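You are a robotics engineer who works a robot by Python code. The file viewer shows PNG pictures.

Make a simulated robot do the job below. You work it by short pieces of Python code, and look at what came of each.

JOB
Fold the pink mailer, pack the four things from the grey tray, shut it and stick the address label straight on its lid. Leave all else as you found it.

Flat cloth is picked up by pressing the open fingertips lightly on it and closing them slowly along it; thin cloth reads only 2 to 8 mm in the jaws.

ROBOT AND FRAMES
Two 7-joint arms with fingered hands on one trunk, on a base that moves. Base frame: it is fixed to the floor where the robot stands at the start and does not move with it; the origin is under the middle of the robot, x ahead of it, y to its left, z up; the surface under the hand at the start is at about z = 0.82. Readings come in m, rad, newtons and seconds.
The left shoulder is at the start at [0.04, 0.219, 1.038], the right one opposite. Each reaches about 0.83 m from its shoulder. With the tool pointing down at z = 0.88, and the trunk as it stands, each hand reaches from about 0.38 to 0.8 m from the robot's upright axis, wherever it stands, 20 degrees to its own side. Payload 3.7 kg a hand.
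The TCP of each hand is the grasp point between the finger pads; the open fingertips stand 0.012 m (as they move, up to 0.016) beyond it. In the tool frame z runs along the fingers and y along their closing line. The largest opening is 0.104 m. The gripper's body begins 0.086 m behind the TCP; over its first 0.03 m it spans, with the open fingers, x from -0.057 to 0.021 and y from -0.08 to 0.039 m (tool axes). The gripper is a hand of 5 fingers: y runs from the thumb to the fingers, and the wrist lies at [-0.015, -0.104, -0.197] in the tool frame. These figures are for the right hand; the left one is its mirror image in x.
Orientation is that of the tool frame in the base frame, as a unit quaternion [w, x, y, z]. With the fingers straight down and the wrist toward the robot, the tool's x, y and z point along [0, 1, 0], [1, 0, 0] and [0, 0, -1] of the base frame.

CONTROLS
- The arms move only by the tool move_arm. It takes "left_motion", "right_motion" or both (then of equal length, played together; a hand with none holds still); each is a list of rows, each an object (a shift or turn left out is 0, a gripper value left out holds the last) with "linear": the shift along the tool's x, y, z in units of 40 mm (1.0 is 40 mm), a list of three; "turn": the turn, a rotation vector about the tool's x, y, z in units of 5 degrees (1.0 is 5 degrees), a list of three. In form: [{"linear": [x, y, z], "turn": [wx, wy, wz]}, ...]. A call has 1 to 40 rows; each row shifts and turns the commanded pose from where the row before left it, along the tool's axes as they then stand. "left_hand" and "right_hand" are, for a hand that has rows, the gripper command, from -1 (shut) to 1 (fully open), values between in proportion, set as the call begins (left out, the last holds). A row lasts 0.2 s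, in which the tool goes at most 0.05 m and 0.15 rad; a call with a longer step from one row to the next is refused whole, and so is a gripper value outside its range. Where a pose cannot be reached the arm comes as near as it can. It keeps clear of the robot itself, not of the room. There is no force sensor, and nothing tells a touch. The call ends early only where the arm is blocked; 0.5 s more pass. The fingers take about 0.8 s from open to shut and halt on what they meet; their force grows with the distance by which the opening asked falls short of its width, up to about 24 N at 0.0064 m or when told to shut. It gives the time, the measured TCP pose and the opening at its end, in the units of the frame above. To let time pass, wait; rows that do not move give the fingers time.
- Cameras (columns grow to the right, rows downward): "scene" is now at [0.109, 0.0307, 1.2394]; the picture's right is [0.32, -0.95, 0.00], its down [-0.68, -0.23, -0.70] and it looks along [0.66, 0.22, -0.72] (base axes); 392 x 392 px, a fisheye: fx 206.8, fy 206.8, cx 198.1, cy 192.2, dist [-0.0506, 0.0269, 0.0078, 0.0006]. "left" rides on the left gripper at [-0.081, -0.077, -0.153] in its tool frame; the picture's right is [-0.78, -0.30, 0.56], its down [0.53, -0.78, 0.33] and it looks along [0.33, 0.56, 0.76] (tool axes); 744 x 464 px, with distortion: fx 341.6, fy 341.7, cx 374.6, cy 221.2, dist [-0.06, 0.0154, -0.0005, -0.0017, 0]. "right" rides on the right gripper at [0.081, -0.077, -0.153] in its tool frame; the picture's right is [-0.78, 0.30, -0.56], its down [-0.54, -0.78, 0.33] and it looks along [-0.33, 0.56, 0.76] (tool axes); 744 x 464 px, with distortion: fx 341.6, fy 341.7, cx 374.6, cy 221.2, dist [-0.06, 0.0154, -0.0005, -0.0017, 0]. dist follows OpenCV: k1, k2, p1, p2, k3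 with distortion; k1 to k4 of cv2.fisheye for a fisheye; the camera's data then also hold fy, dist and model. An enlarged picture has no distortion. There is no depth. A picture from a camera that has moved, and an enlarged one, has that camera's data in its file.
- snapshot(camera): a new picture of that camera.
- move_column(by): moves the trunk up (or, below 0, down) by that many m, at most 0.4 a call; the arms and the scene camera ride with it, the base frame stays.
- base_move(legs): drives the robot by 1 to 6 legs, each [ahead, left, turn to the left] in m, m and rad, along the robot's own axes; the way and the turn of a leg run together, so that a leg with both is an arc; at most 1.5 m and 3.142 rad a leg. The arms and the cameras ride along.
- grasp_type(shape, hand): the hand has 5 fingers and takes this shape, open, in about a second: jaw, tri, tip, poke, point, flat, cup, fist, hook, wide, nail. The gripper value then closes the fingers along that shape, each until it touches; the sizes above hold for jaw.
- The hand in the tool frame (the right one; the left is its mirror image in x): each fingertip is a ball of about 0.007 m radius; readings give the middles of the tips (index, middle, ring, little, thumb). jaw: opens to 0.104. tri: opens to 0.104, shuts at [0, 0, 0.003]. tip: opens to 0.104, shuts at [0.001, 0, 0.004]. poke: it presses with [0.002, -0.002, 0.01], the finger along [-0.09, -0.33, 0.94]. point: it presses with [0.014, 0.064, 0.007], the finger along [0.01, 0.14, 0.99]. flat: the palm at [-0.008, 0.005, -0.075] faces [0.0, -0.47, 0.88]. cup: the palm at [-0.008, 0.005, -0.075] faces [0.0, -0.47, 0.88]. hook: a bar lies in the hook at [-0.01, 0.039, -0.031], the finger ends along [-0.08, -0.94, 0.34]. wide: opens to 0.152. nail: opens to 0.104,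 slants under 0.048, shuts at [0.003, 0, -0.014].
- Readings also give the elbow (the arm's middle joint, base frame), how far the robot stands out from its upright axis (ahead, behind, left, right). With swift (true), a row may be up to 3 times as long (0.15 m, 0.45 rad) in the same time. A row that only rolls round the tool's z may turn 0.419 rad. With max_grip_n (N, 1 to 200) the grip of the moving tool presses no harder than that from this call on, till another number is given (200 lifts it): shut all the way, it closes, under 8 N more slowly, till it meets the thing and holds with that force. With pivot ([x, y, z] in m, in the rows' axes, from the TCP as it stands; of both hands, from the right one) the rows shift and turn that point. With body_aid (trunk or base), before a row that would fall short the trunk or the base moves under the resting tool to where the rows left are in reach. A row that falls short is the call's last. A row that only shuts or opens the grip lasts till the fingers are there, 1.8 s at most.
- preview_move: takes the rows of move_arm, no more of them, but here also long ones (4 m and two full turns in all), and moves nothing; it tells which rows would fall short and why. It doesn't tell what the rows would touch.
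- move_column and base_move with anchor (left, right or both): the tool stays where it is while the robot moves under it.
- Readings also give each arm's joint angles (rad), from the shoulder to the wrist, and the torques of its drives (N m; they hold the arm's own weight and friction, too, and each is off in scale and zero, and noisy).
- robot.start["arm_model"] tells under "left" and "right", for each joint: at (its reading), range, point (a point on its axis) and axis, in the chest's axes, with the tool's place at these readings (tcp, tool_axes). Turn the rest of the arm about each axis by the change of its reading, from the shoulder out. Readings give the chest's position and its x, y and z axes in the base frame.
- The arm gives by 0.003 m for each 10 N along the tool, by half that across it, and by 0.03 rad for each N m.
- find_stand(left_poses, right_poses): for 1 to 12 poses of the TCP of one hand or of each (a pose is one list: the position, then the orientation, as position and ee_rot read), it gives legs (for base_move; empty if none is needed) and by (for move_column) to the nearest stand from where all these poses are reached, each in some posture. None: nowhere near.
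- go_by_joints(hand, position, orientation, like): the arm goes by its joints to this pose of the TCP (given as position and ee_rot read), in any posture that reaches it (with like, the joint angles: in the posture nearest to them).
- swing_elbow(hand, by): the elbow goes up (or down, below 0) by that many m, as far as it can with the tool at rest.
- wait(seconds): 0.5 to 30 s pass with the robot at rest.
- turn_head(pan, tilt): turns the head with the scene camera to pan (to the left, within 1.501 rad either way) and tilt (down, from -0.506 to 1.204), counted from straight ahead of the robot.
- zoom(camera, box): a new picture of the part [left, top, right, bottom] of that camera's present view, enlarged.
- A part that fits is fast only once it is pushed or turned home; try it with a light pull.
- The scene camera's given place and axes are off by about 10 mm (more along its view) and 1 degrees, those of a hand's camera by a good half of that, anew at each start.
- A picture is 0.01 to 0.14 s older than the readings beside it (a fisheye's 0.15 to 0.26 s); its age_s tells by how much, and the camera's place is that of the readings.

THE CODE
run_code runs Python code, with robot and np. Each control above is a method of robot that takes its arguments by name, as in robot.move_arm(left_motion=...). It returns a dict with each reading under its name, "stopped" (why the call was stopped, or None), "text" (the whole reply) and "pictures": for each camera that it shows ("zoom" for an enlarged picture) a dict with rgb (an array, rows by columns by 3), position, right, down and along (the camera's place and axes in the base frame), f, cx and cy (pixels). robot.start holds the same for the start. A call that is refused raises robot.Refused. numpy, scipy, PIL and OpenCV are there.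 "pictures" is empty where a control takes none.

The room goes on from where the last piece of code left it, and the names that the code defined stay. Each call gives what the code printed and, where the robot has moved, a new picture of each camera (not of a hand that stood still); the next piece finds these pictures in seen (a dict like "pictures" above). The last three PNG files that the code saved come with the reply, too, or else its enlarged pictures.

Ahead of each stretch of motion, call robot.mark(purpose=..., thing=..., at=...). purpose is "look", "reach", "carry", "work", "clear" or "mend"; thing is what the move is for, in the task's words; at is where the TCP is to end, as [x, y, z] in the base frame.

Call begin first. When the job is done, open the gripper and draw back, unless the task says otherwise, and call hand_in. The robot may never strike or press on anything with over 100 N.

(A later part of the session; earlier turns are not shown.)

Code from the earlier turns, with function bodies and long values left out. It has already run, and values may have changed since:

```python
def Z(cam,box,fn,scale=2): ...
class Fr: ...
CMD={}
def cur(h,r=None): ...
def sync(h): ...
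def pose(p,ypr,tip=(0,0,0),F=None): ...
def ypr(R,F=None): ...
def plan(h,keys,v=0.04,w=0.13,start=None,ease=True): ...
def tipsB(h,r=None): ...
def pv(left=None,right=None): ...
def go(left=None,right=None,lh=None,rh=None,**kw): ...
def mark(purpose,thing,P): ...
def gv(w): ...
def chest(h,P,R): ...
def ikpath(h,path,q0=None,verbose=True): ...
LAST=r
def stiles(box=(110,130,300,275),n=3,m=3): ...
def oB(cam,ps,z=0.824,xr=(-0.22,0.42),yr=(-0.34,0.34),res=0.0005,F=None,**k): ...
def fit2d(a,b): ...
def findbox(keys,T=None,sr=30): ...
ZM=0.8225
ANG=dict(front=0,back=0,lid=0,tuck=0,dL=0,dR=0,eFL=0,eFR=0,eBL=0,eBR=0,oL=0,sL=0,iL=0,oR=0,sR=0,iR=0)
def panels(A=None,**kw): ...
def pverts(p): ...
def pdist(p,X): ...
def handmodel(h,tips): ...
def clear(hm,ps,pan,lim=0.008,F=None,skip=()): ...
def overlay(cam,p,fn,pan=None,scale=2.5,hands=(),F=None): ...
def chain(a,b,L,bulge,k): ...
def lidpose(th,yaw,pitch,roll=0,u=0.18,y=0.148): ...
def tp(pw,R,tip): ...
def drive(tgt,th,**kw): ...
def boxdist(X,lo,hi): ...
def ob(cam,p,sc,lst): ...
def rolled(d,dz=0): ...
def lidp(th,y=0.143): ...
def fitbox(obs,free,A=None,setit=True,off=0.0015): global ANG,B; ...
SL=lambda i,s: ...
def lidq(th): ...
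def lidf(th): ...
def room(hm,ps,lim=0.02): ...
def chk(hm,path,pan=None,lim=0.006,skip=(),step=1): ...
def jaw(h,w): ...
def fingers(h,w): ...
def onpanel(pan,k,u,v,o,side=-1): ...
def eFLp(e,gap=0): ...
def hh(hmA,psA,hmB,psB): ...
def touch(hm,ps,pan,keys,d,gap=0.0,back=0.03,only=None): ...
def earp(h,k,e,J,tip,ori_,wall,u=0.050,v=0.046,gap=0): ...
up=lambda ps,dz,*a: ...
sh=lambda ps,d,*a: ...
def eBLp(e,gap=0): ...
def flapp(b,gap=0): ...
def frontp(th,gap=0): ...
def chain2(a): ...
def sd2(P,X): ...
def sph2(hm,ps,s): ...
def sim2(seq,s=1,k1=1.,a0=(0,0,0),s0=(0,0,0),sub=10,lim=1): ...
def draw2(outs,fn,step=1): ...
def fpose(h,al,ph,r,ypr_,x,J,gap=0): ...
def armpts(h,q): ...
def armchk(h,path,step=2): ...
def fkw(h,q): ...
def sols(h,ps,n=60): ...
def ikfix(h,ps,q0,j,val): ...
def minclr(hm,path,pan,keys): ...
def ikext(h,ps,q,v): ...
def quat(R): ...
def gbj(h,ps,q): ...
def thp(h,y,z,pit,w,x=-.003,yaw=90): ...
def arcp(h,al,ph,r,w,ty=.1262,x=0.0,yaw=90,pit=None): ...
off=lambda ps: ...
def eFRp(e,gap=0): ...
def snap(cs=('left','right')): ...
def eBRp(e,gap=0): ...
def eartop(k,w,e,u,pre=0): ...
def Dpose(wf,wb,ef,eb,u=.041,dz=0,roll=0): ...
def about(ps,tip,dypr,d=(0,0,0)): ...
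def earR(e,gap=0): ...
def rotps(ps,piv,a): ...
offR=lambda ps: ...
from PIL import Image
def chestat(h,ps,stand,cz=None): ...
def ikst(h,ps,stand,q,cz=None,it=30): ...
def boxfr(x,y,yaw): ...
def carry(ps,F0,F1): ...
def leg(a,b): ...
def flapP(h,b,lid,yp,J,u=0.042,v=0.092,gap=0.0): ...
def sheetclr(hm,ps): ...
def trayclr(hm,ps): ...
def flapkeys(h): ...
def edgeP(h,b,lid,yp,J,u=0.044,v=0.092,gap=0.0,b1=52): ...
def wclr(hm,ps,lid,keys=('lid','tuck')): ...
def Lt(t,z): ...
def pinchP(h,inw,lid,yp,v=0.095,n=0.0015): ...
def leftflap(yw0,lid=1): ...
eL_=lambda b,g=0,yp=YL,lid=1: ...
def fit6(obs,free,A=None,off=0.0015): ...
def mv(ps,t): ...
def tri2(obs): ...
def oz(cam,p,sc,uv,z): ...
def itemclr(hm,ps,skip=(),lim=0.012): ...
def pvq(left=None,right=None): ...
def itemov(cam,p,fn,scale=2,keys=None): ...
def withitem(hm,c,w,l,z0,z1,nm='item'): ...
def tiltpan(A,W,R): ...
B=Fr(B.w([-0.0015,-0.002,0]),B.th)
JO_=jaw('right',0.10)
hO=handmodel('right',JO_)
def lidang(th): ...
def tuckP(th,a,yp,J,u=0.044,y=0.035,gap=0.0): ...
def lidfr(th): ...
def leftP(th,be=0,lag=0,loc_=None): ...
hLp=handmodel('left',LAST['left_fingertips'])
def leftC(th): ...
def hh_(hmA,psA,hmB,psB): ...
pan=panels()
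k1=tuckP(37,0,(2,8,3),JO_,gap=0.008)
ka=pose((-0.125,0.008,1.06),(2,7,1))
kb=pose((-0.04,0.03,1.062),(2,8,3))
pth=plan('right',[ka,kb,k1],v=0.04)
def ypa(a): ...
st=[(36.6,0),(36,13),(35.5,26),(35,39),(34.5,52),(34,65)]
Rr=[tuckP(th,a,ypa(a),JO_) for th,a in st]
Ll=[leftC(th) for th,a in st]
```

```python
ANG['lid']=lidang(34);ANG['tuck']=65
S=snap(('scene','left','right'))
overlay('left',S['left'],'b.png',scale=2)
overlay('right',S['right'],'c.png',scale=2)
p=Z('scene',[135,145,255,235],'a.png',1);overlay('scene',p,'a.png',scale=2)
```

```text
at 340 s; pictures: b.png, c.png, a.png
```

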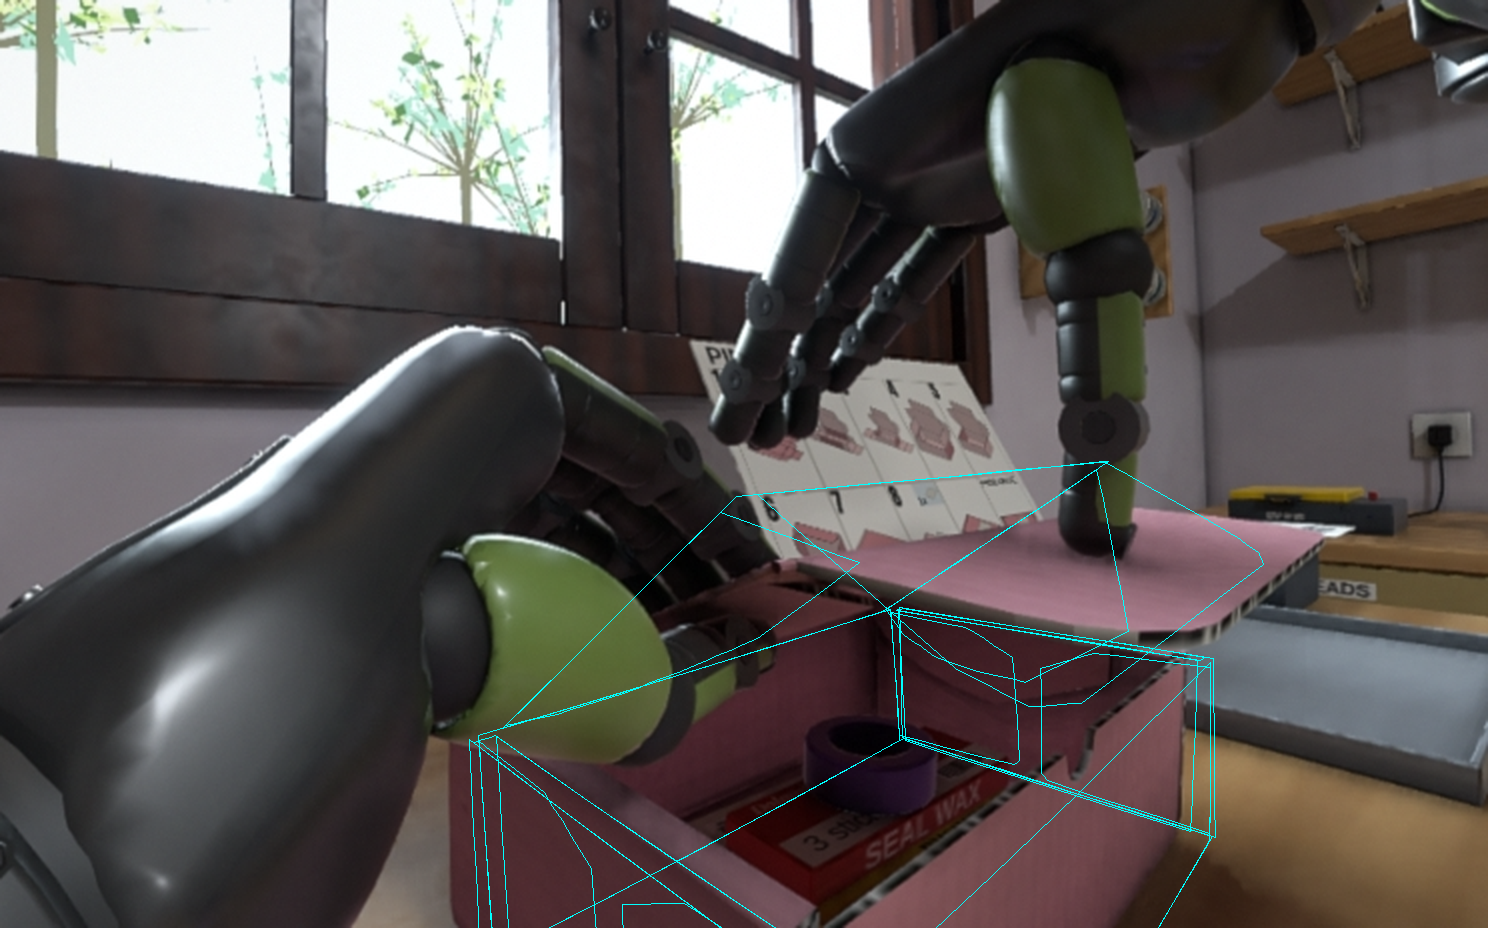

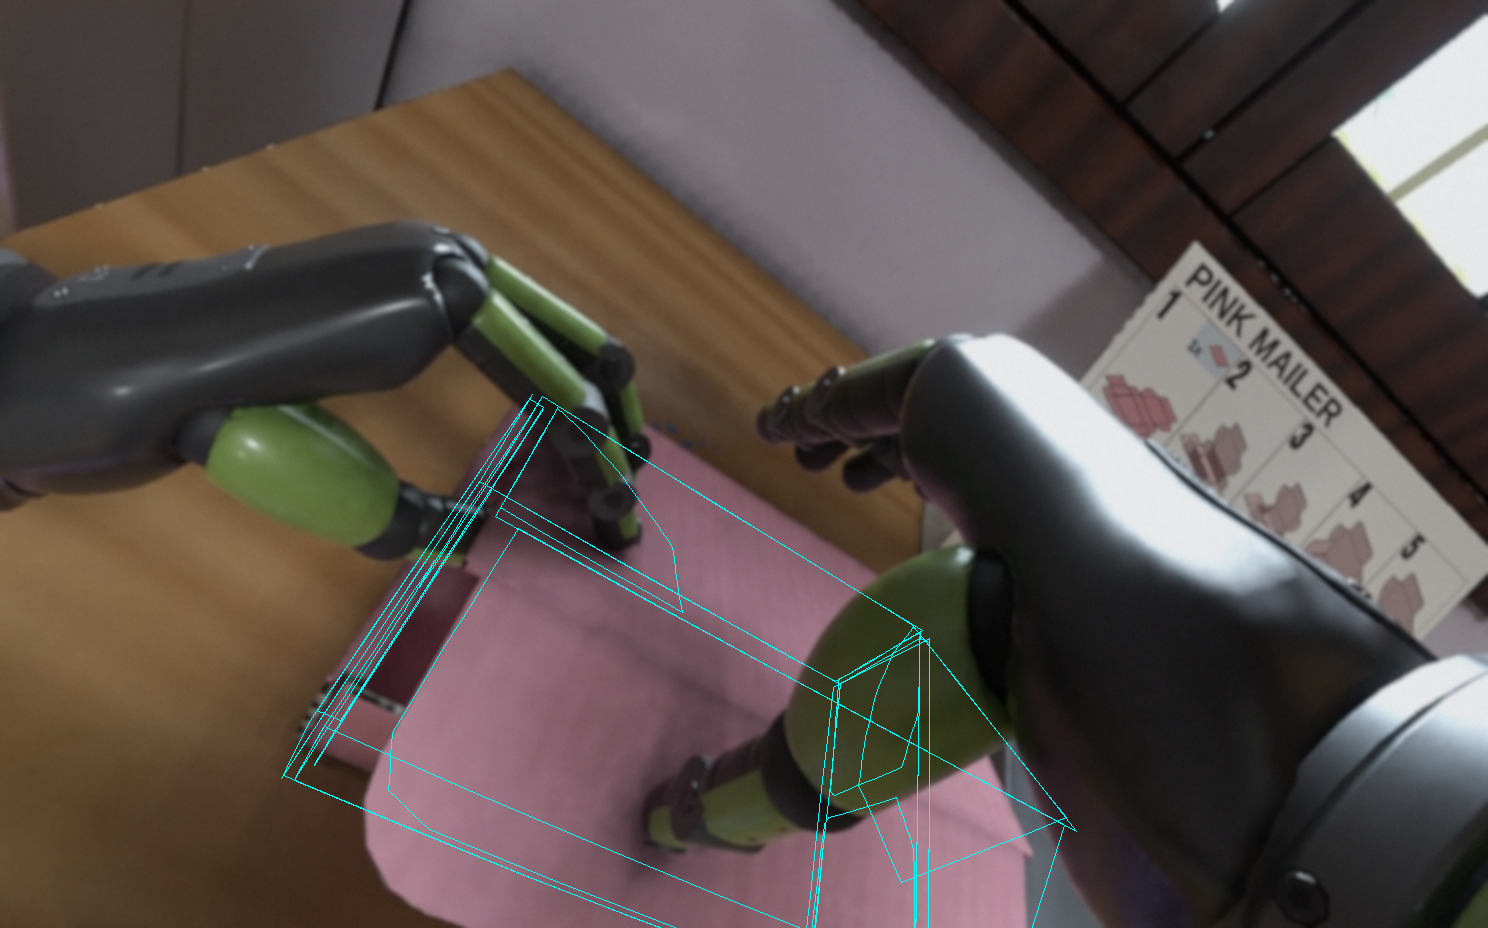

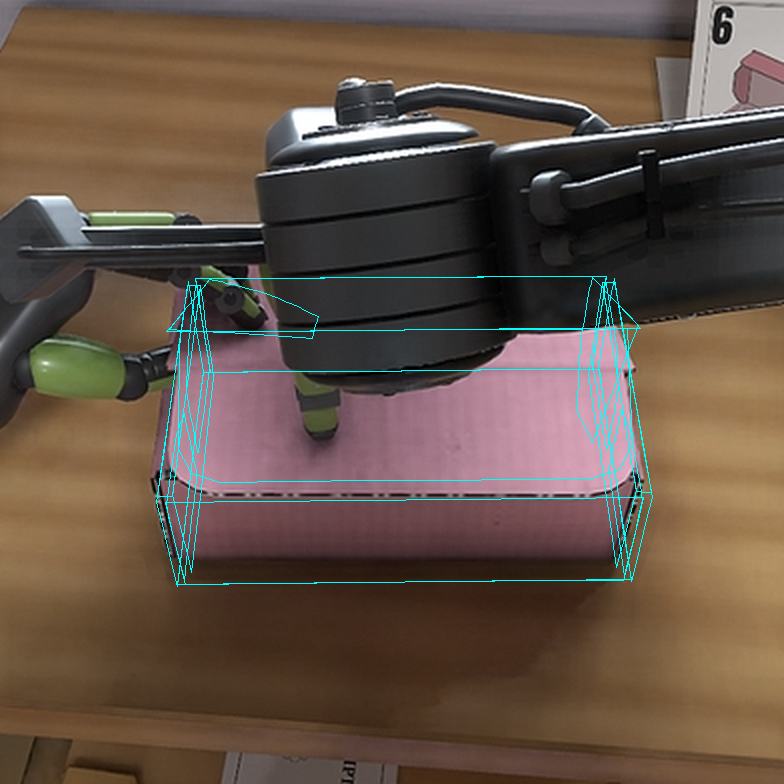

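```python
S=snap(('scene','left','right'))
Image.fromarray(S['left']['rgb']).resize((1488,928),Image.LANCZOS).save('a.png')
pz=Z('left',[400,200,700,464],'b.png',1.5)
ps_=Z('scene',[145,160,245,230],'c.png',2)
print(pz['rgb'].shape,ps_['rgb'].shape)
```

```text
(462, 744, 3) (392, 392, 3)
at 340 s; pictures: a.png, b.png, c.png
```

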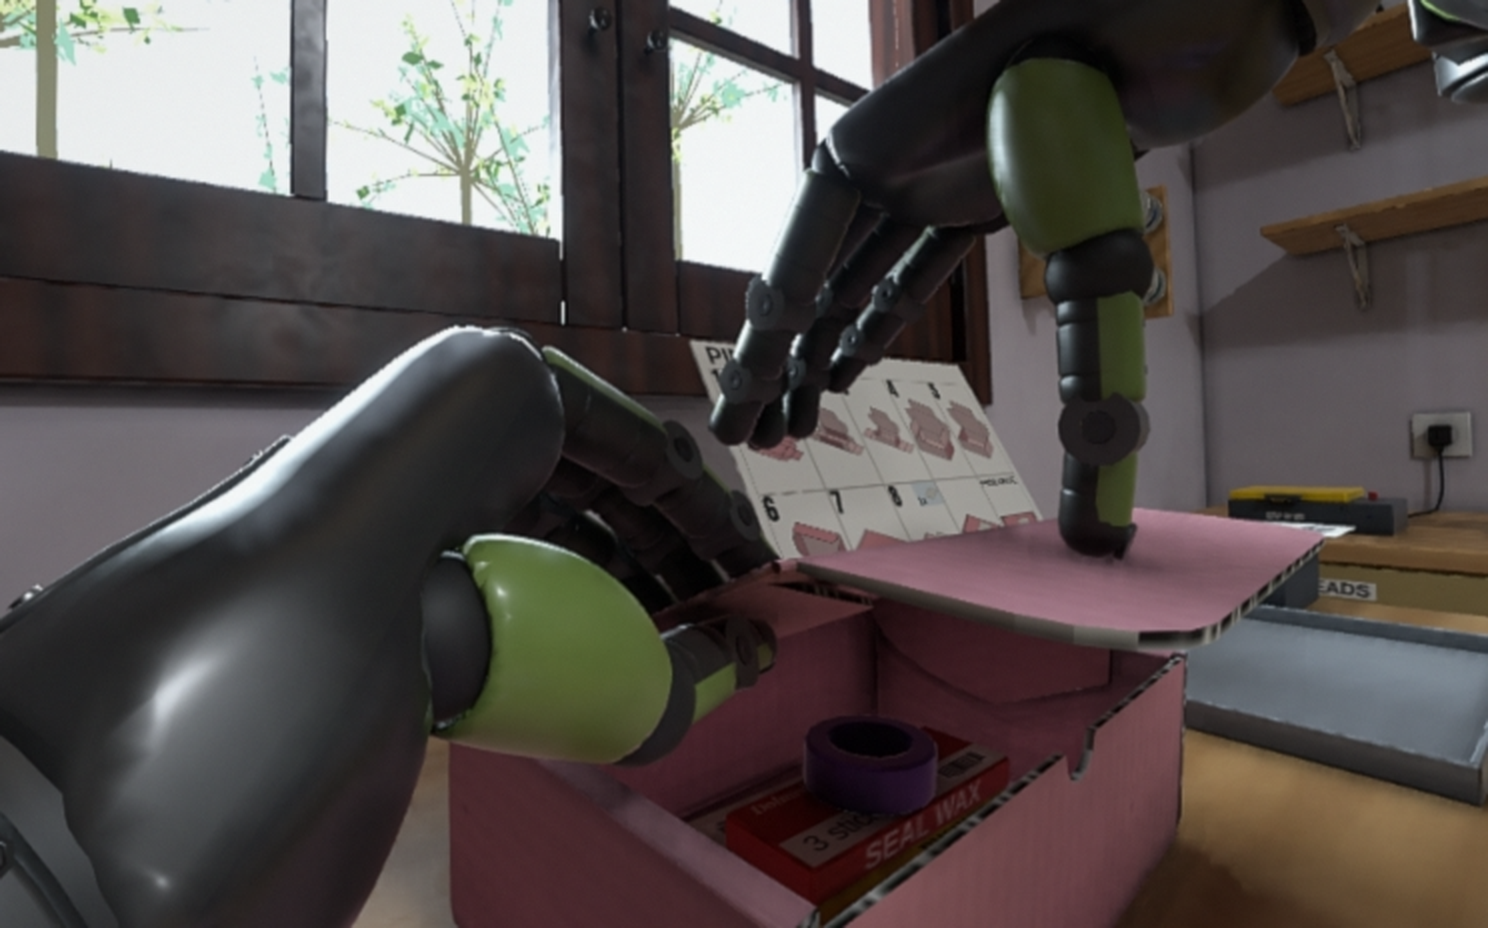

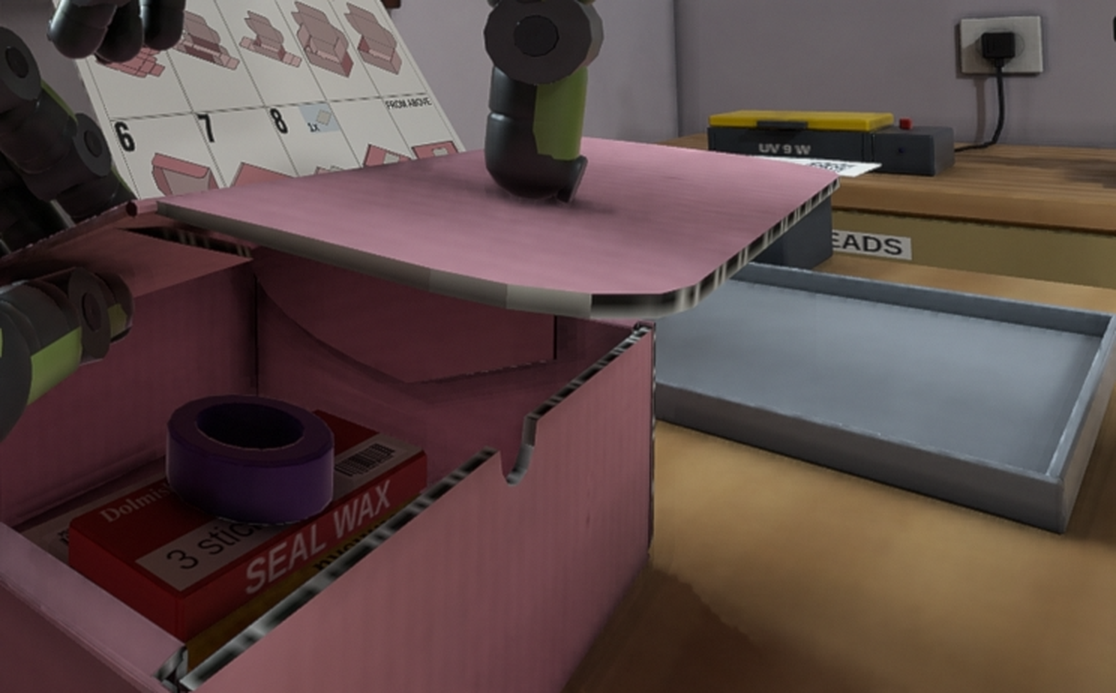

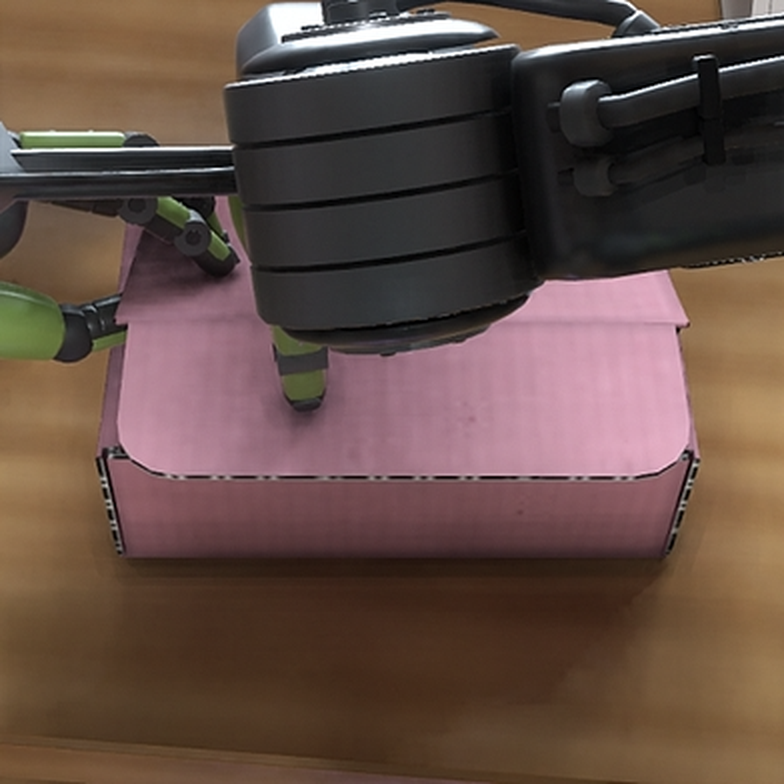

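```python
obs=ob('scene',ps_,2,[((117,322),'lid',(.143,.105,-.0015)),((690,325),'lid',(.143,-.105,-.0015)),((165,477),'tuck',(.067,.081,0)),((640,476),'tuck',(.067,-.081,0)),
 ((98,457),'oL',(.0725,-.075,-.0015)),((700,455),'oR',(.0725,-.075,-.0015)),((120,555),'oL',(0,-.075,-.0015)),((672,555),'oR',(0,-.075,-.0015))])
obs+=ob('left',pz,1.5,[((645,328),'front',(.072,-.113,0)),((652,555),'oR',(0,-.075,0)),((160,203),'tuck',(0,.099,-.0015)),((592,293),'tuck',(.052,.099,-.0015)),((555,362),'dR',(.063,.115,0.0015)),((410,382),'dR',(.063,.063,.0015)),((186,690),'front',(.072,.113,0))])
A_=dict(ANG);A_['tuck']=20;A_['lid']=lidang(25)
A2,W2,R2=fit6(obs,['x','y','th','rx','ry','z','lid','tuck','dR'],A_)
pan2=panels(A2)
for nm,X in [('front bottom',[-.074,0,ZM]),('back bottom',[.074,0,ZM]),('hinge',pan2['lid'][0]),('lid front',pan2['tuck'][0]),('tuck tip',onpanel(pan2,'tuck',.067,0,0))]: print(nm,B.l(W2(np.array(X))).round(4))
print('theta rel',180-87-A2['lid'])
print(tipsB('left').round(4))
```

```text
{'x': 11.4, 'y': 5.8, 'th': 0.9, 'rx': 2.1, 'ry': -2.9, 'z': 8.6, 'lid': 70.3, 'tuck': 22.4, 'dR': 94.8} res [0.4 0.4 2.5 2.4 2.3 2.3 3.2 0.4 0.9 2.  1.3 9.5 0.3 1.  0.6]
front bottom [-0.0625  0.0046  0.8274]
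back bottom [0.0853 0.0069 0.8349]
hinge [0.0854 0.0043 0.9069]
lid front [-0.0491  0.0002  0.9552]
tuck tip [-0.116  -0.0008  0.9521]
theta rel 22.70228086608533
[[-0.0117  0.0731  0.9495]
 [ 0.0058  0.0777  0.943 ]
 [ 0.0188  0.0857  0.9368]
 [ 0.0249  0.1022  0.9356]
 [-0.0122  0.0782  0.932 ]]
at 340 s; pictures: none, as the robot has not moved
```

```python
from scipy.optimize import brentq
def brace(th,a,w,u=0.044,y=0.03,yaw=2,roll=0,g=0.0,gap=0.0):
    J=jaw('right',w);pan=panels(lid=lidang(th),tuck=a);L=pan['lid']
    def f(p):
        k=tuckP(th,a,(yaw,p,roll),J,u=u,y=y,gap=gap);X=B.l(k[0]+J[:3]@k[1].T);return (-(X-L[0])@L[3]).min()-0.0085-g
    p=brentq(f,-40,60);k=tuckP(th,a,(yaw,p,roll),J,u=u,y=y,gap=gap);X=B.l(k[0]+J[:3]@k[1].T)
    return k,p,((X-L[0])@L[1]).round(3),(-(X-L[0])@L[3]-.0085).round(4)
hLn=handmodel('left',LAST['left_fingertips']);kL=up(cur('left'),0.007)
for w in (0.10,0.085,0.07):
    hm=handmodel('right',jaw('right',w));print('w',w)
    for th,a in [(32,45),(32,60),(32,75),(32,90),(31,105),(24,105)]:
        k,p,vf,gf=brace(th,a,w);pan=panels(lid=lidang(th),tuck=a)
        print(' ',th,a,'pitch %.1f'%p,B.l(k[0]).round(3),'vf',vf,gf,clear(hm,k,{n:pan[n] for n in('tuck','front')},lim=0.008),'|',hh_(hm,k,hLn,kL))
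print([j['range'] for j in robot.start['arm_model']['right']['joints']] if 'joints' in robot.start['arm_model']['right'] else robot.start['arm_model']['right'])
```

```text
w 0.1
  32 45 pitch -14.1 [-0.032  0.032  0.957] vf [0.071 0.07  0.07 ] [ 0.0006 -0.      0.0044] thumb/tuck:-0 | indexM/middle 25
  32 60 pitch -9.5 [-0.029  0.032  0.95 ] vf [0.066 0.065 0.065] [ 0.0006 -0.      0.0044] thumb/tuck:-0 | indexM/middle 26
  32 75 pitch -6.0 [-0.024  0.032  0.942] vf [0.059 0.058 0.058] [ 0.0005 -0.      0.0043] thumb/tuck:-0 thumbM/tuck:5 | indexM/middle 27
  32 90 pitch -4.0 [-0.016  0.032  0.936] vf [0.05  0.049 0.049] [ 0.0005 -0.      0.0043] thumb/tuck:-0 thumbM/tuck:0 thumbP/tuck:5 | indexP/middleM 29
  31 105 pitch -2.6 [-0.007  0.032  0.928] vf [0.038 0.037 0.038] [ 0.0005 -0.      0.0043] thumbM/tuck:-6 thumbP/tuck:-4 thumb/tuck:-3 | indexP/middleM 30
  24 105 pitch 4.5 [-0.011  0.032  0.917] vf [0.038 0.037 0.038] [0.0006 0.     0.0042] thumbM/tuck:-6 thumbP/tuck:-4 thumb/tuck:-3 | indexP/middle 26
w 0.085
  32 45 pitch -11.4 [-0.038  0.032  0.961] vf [0.086 0.086 0.086] [ 0.0005 -0.      0.0044] thumb/tuck:-0 | index/middle 24
  32 60 pitch -6.0 [-0.036  0.032  0.955] vf [0.082 0.081 0.082] [ 0.0004 -0.      0.0043] thumb/tuck:-0 | index/middle 24
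  32 75 pitch -1.9 [-0.031  0.032  0.948] vf [0.076 0.075 0.076] [0.0004 0.     0.0043] thumb/tuck:-0 | index/middle 25
  32 90 pitch 0.6 [-0.024  0.032  0.941] vf [0.067 0.066 0.067] [0.0004 0.     0.0042] thumb/tuck:-0 | indexM/middle 27
  31 105 pitch 2.1 [-0.015  0.032  0.933] vf [0.056 0.055 0.056] [0.0004 0.     0.0042] thumb/tuck:-0 thumbM/tuck:4 thumbP/tuck:5 | indexP/middleM 29
  24 105 pitch 9.1 [-0.019  0.032  0.921] vf [0.056 0.055 0.056] [ 0.0004 -0.      0.0041] thumb/tuck:-0 thumbM/tuck:4 thumbP/tuck:5 | indexM/middle 26
w 0.07
  32 45 pitch -7.7 [-0.045  0.032  0.966] vf [0.102 0.102 0.102] [0.0003 0.     0.0044] thumb/tuck:-0 | index/index 21
  32 60 pitch -1.1 [-0.043  0.032  0.959] vf [0.099 0.098 0.099] [0.0003 0.     0.0043] thumb/tuck:-0 | index/index 22
  32 75 pitch 4.0 [-0.039  0.031  0.953] vf [0.093 0.093 0.094] [ 0.0002 -0.      0.0041] thumb/tuck:-0 | index/index 23
  32 90 pitch 7.1 [-0.032  0.031  0.946] vf [0.085 0.084 0.085] [ 0.0002 -0.      0.004 ] thumb/tuck:-0 | index/middle 25
  31 105 pitch 8.7 [-0.023  0.031  0.938] vf [0.074 0.073 0.074] [ 0.0002 -0.      0.004 ] thumb/tuck:-0 | indexM/middle 26
  24 105 pitch 15.7 [-0.028  0.031  0.925] vf [0.074 0.073 0.074] [ 0.0003 -0.      0.004 ] thumb/tuck:-0 | indexM/middle 23
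{'at': [1.99352, 0.17331, -1.4186, 1.11317, -1.81776, 1.57184, -2.21849], 'range': [[-1.15192, 2.96706], [-0.40143, 2.56563], [-2.56563, 2.56563], [0.03491, 2.51327], [-2.86234, 2.86234], [-2.00713, 2.00713], [-3.00197, 3.00197]], 'point': [[0.038, -0.1522, 0.0004], [0.038, -0.2207, 0.0003], [0.1234, -0.2372, 0.0389], [0.3246, -0.2562, 0.1331], [0.3848, -0.1932, 0.173], [0.4804, -0.0346, 0.2461], [0.5136, -0.0345, 0.2023]], 'axis': [[0.0, -1.0, -0.0015], [0.4119, 0.0014, -0.9112], [0.8976, -0.1731, 0.4055], [-0.431, -0.1507, 0.8897], [0.4799, 0.7967, 0.3674], [-0.6356, 0.6044, -0.4803], [0.6042, 0.0022, -0.7968]], 'slides': [False, False, False, False, False, False, False], 'tcp': [0.5854, -0.0191, 0.0493], 'tool_axes': [[-0.0003, 1.0, 0.0025], [1.0, 0.0003, 0.003], [0.003, 0.0025, -1.0]]}
at 340 s; pictures: none, as the robot has not moved
```

```python
B0=B
B=Fr(B0.w([-0.001,0.004,0]),B0.th+np.radians(0.7))
kL0=CMD['left']
kR,p,vf,gf=brace(32,62,0.10,u=0.044,y=0.033,yaw=1.5,roll=1.0)
kR=up(kR,-0.004);print(B.l(kR[0]),p,B.l(kR[0]+kR[1]@JO_[4]),B.l(CMD['right'][0]+CMD['right'][1]@JO_[4]))
t0=B.l(CMD['right'][0]+CMD['right'][1]@JO_[4]);t1=B.l(kR[0]+kR[1]@JO_[4]);y0=ypr(CMD['right'][1]);y1=ypr(kR[1])
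fs=[0.15,0.42,0.69,0.88,0.96,1.0];gs=[0,0,0.1,0.4,0.75,1.0]
Rr=[pose(t0+(t1-t0)*g,y0+(y1-y0)*f,JO_[4]) for f,g in zip(fs,gs)];Ll=[up(kL0,0.010*g) for g in gs]
for a_,b_ in zip(Rr,Ll): print(B.l(a_[0]+a_[1]@JO_[1]).round(3),hh_(hO,a_,hLn,b_))
print(pvq(left=Ll,right=Rr))
kk=brace(31,105,0.085,y=0.033,yaw=1.5,roll=1)[0]
print(pvq(right=Rr+plan('right',[kk],start=Rr[-1])))
```

```text
[-0.0282  0.0345  0.9448] -8.851911056367971 [-0.0859  0.033   0.9515] [-0.0815  0.032   0.959 ]
[0.032 0.024 0.98 ] index/middleM 31
[0.033 0.024 0.967] index/middleM 26
[0.033 0.024 0.953] index/middleM 23
[0.031 0.024 0.942] indexM/middle 20
[0.029 0.025 0.935] indexM/middle 17
[0.028 0.025 0.932] indexM/middle 16
every row is in reach
every row is in reach
at 340 s; pictures: scene
```

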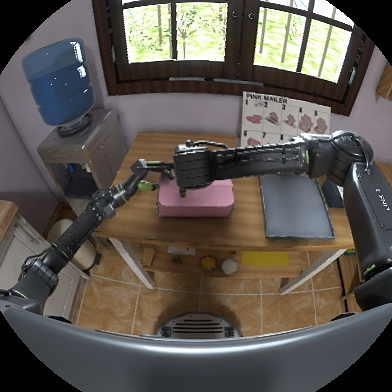

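```python
mark('work','pink mailer tuck flap',Rr[-1][0])
r=go(left=Ll,right=Rr,max_grip_n=30)
print(tipsB('right').round(4));print(tipsB('left').round(4))
```

```text
t 341.6 stopped None
  left [-0.0071  0.0727  0.952 ] [-17.8  51.8 -56.2] w 0.0024 jaw err mm [-2.8  1.2 -1.4] rot [-0.  -0.6  0. ] 
    q [0.476, 0.642, -0.689, 1.436, -0.337, 0.648, 1.707] tq [17.29, 4.07, 10.04, 8.9, 2.8, 1.14, 0.57]
  right [-0.0264  0.0349  0.9526] [ 1.7 -8.9  1.1] w 0.0946 jaw err mm [1.9 0.4 7.8] rot [0.1 0.1 0.2] 
    q [1.548, 0.185, -1.639, 1.529, 1.073, -1.356, 1.363] tq [9.49, -0.31, 3.15, 0.93, 0.6, -0.01, 0.06]
[[ 0.0293  0.0426  0.9416]
 [ 0.0303  0.0262  0.9405]
 [ 0.0303  0.0082  0.9427]
 [ 0.0324 -0.0067  0.9614]
 [-0.0829  0.0312  0.9592]]
[[-0.0091  0.0676  0.9577]
 [ 0.0071  0.0727  0.9519]
 [ 0.0225  0.0787  0.9463]
 [ 0.0316  0.096   0.9446]
 [-0.0113  0.0729  0.939 ]]
at 342 s; pictures: scene, right, left
```

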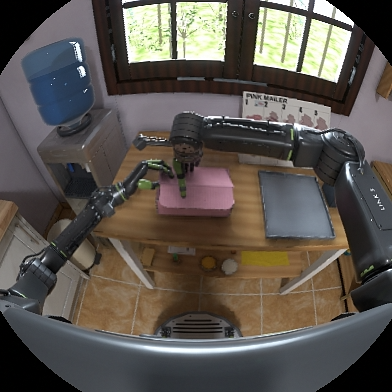

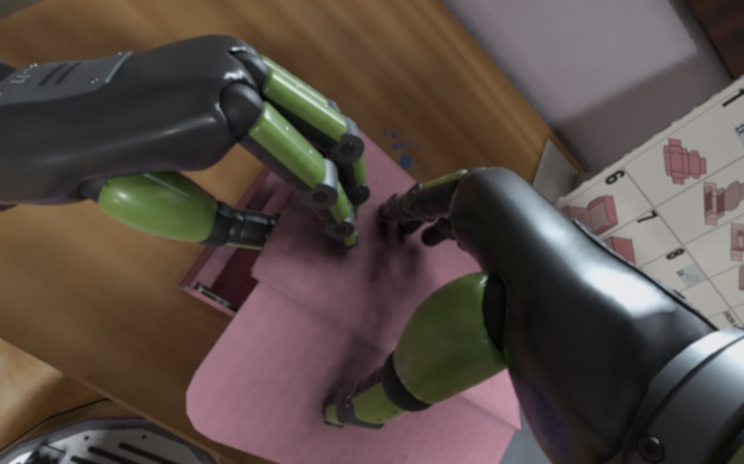

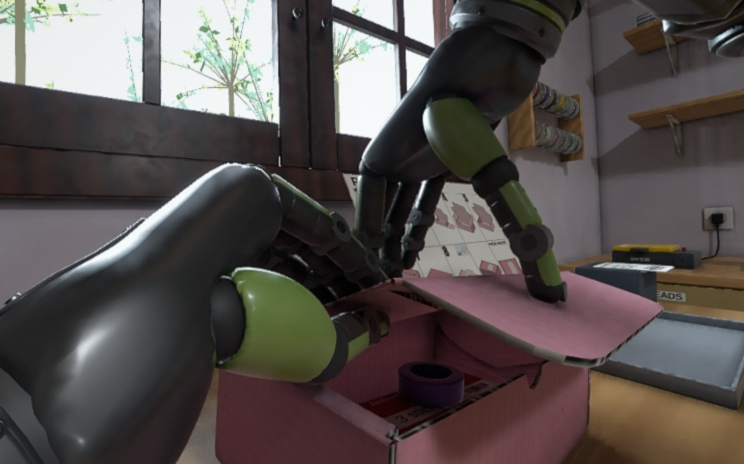

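```python
ANG['lid']=lidang(32);ANG['tuck']=62;ANG['dR']=97
S=snap(('scene','left','right'))
overlay('left',S['left'],'b.png',scale=2)
overlay('right',S['right'],'c.png',scale=2)
ps_=Z('scene',[145,160,245,230],'a.png',1);overlay('scene',ps_,'a.png',scale=2)
```

```text
at 342 s; pictures: b.png, c.png, a.png
```

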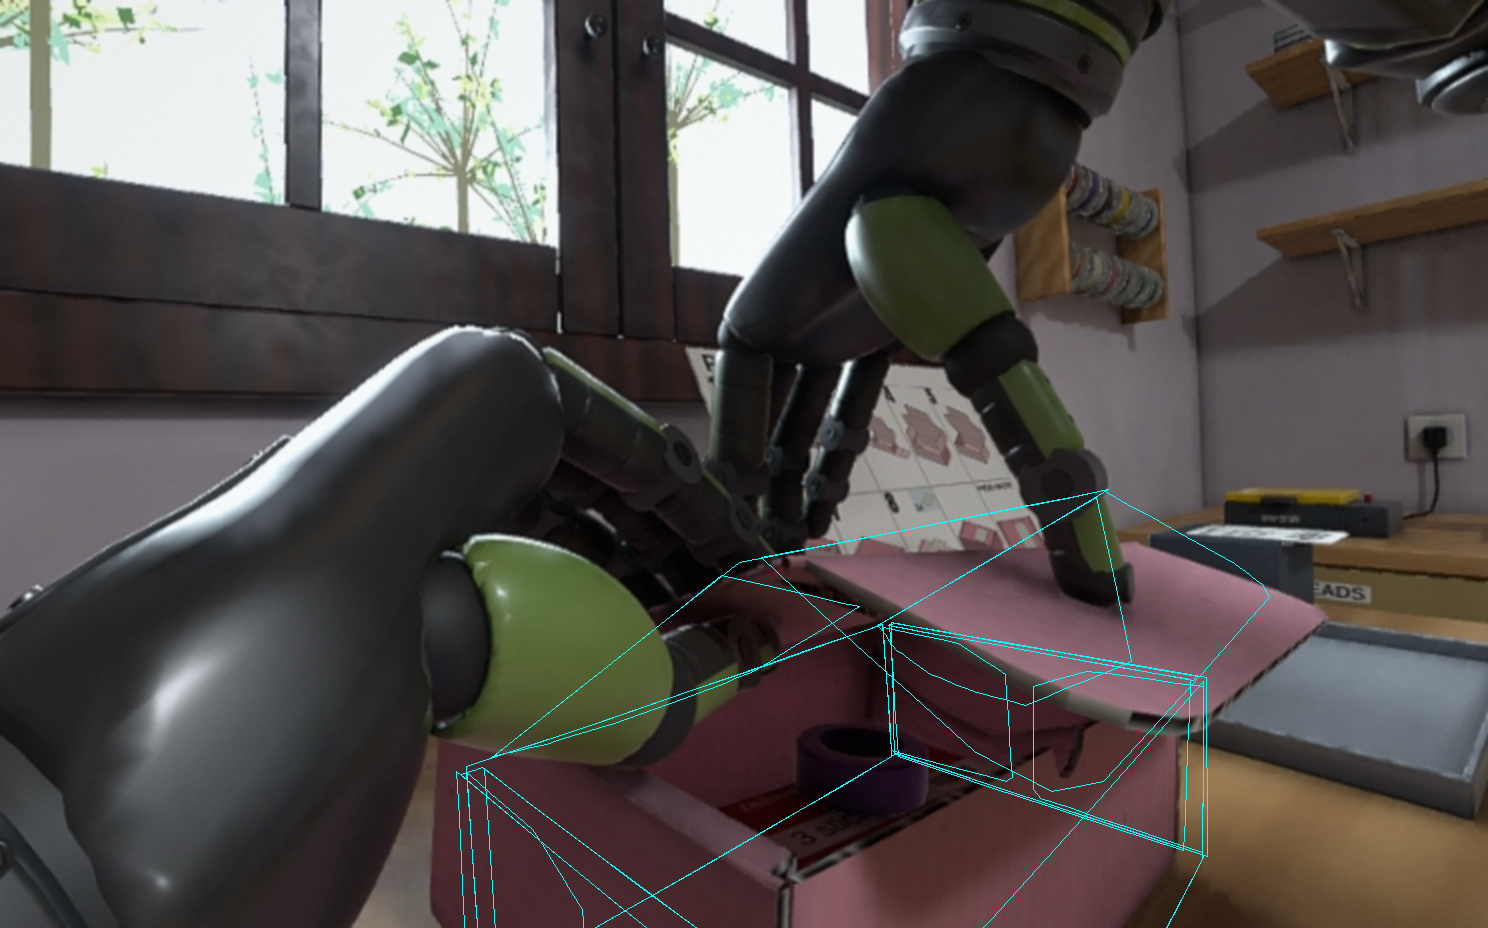

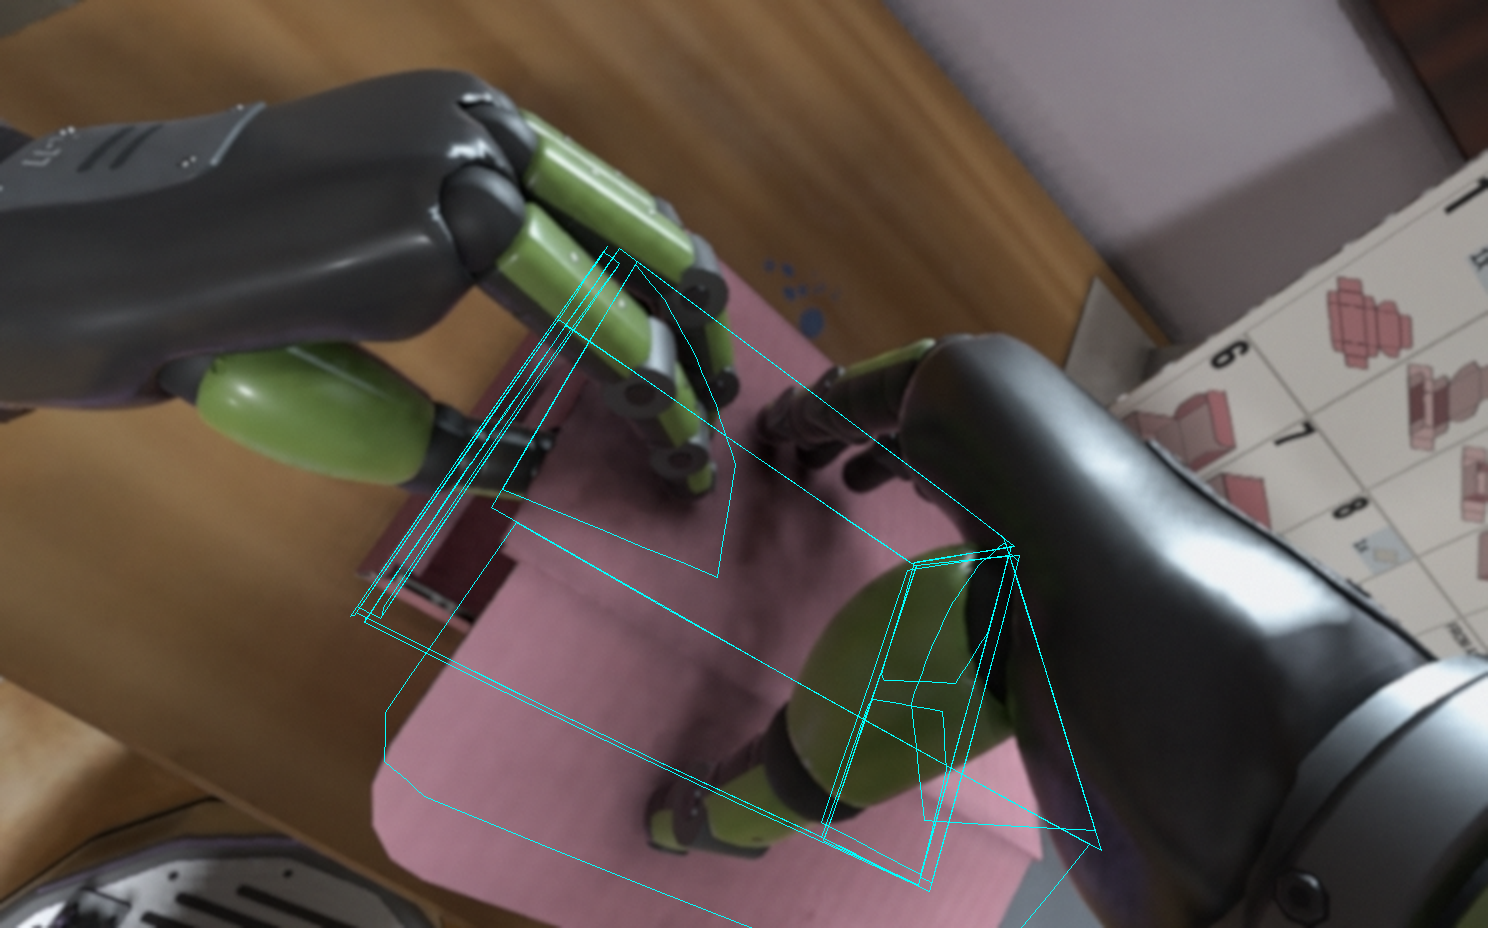

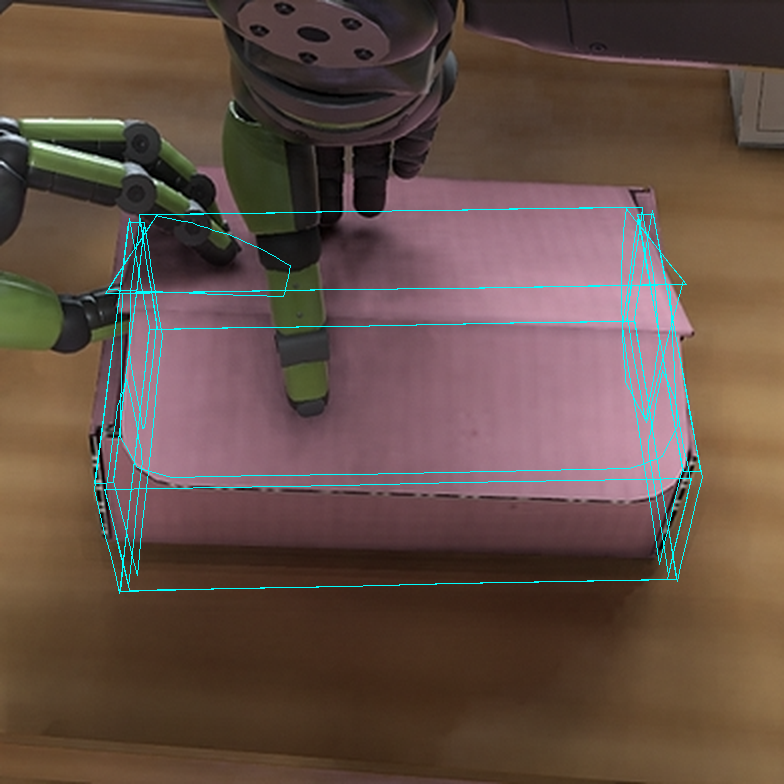

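```python
ps_=Z('scene',[145,160,245,230],'a.png',2.5)
pz=Z('left',[340,230,700,464],'b.png',2)
Image.fromarray(S['right']['rgb']).resize((1488,928),Image.LANCZOS).save('c.png')
```

```text
at 342 s; pictures: a.png, b.png, c.png
```

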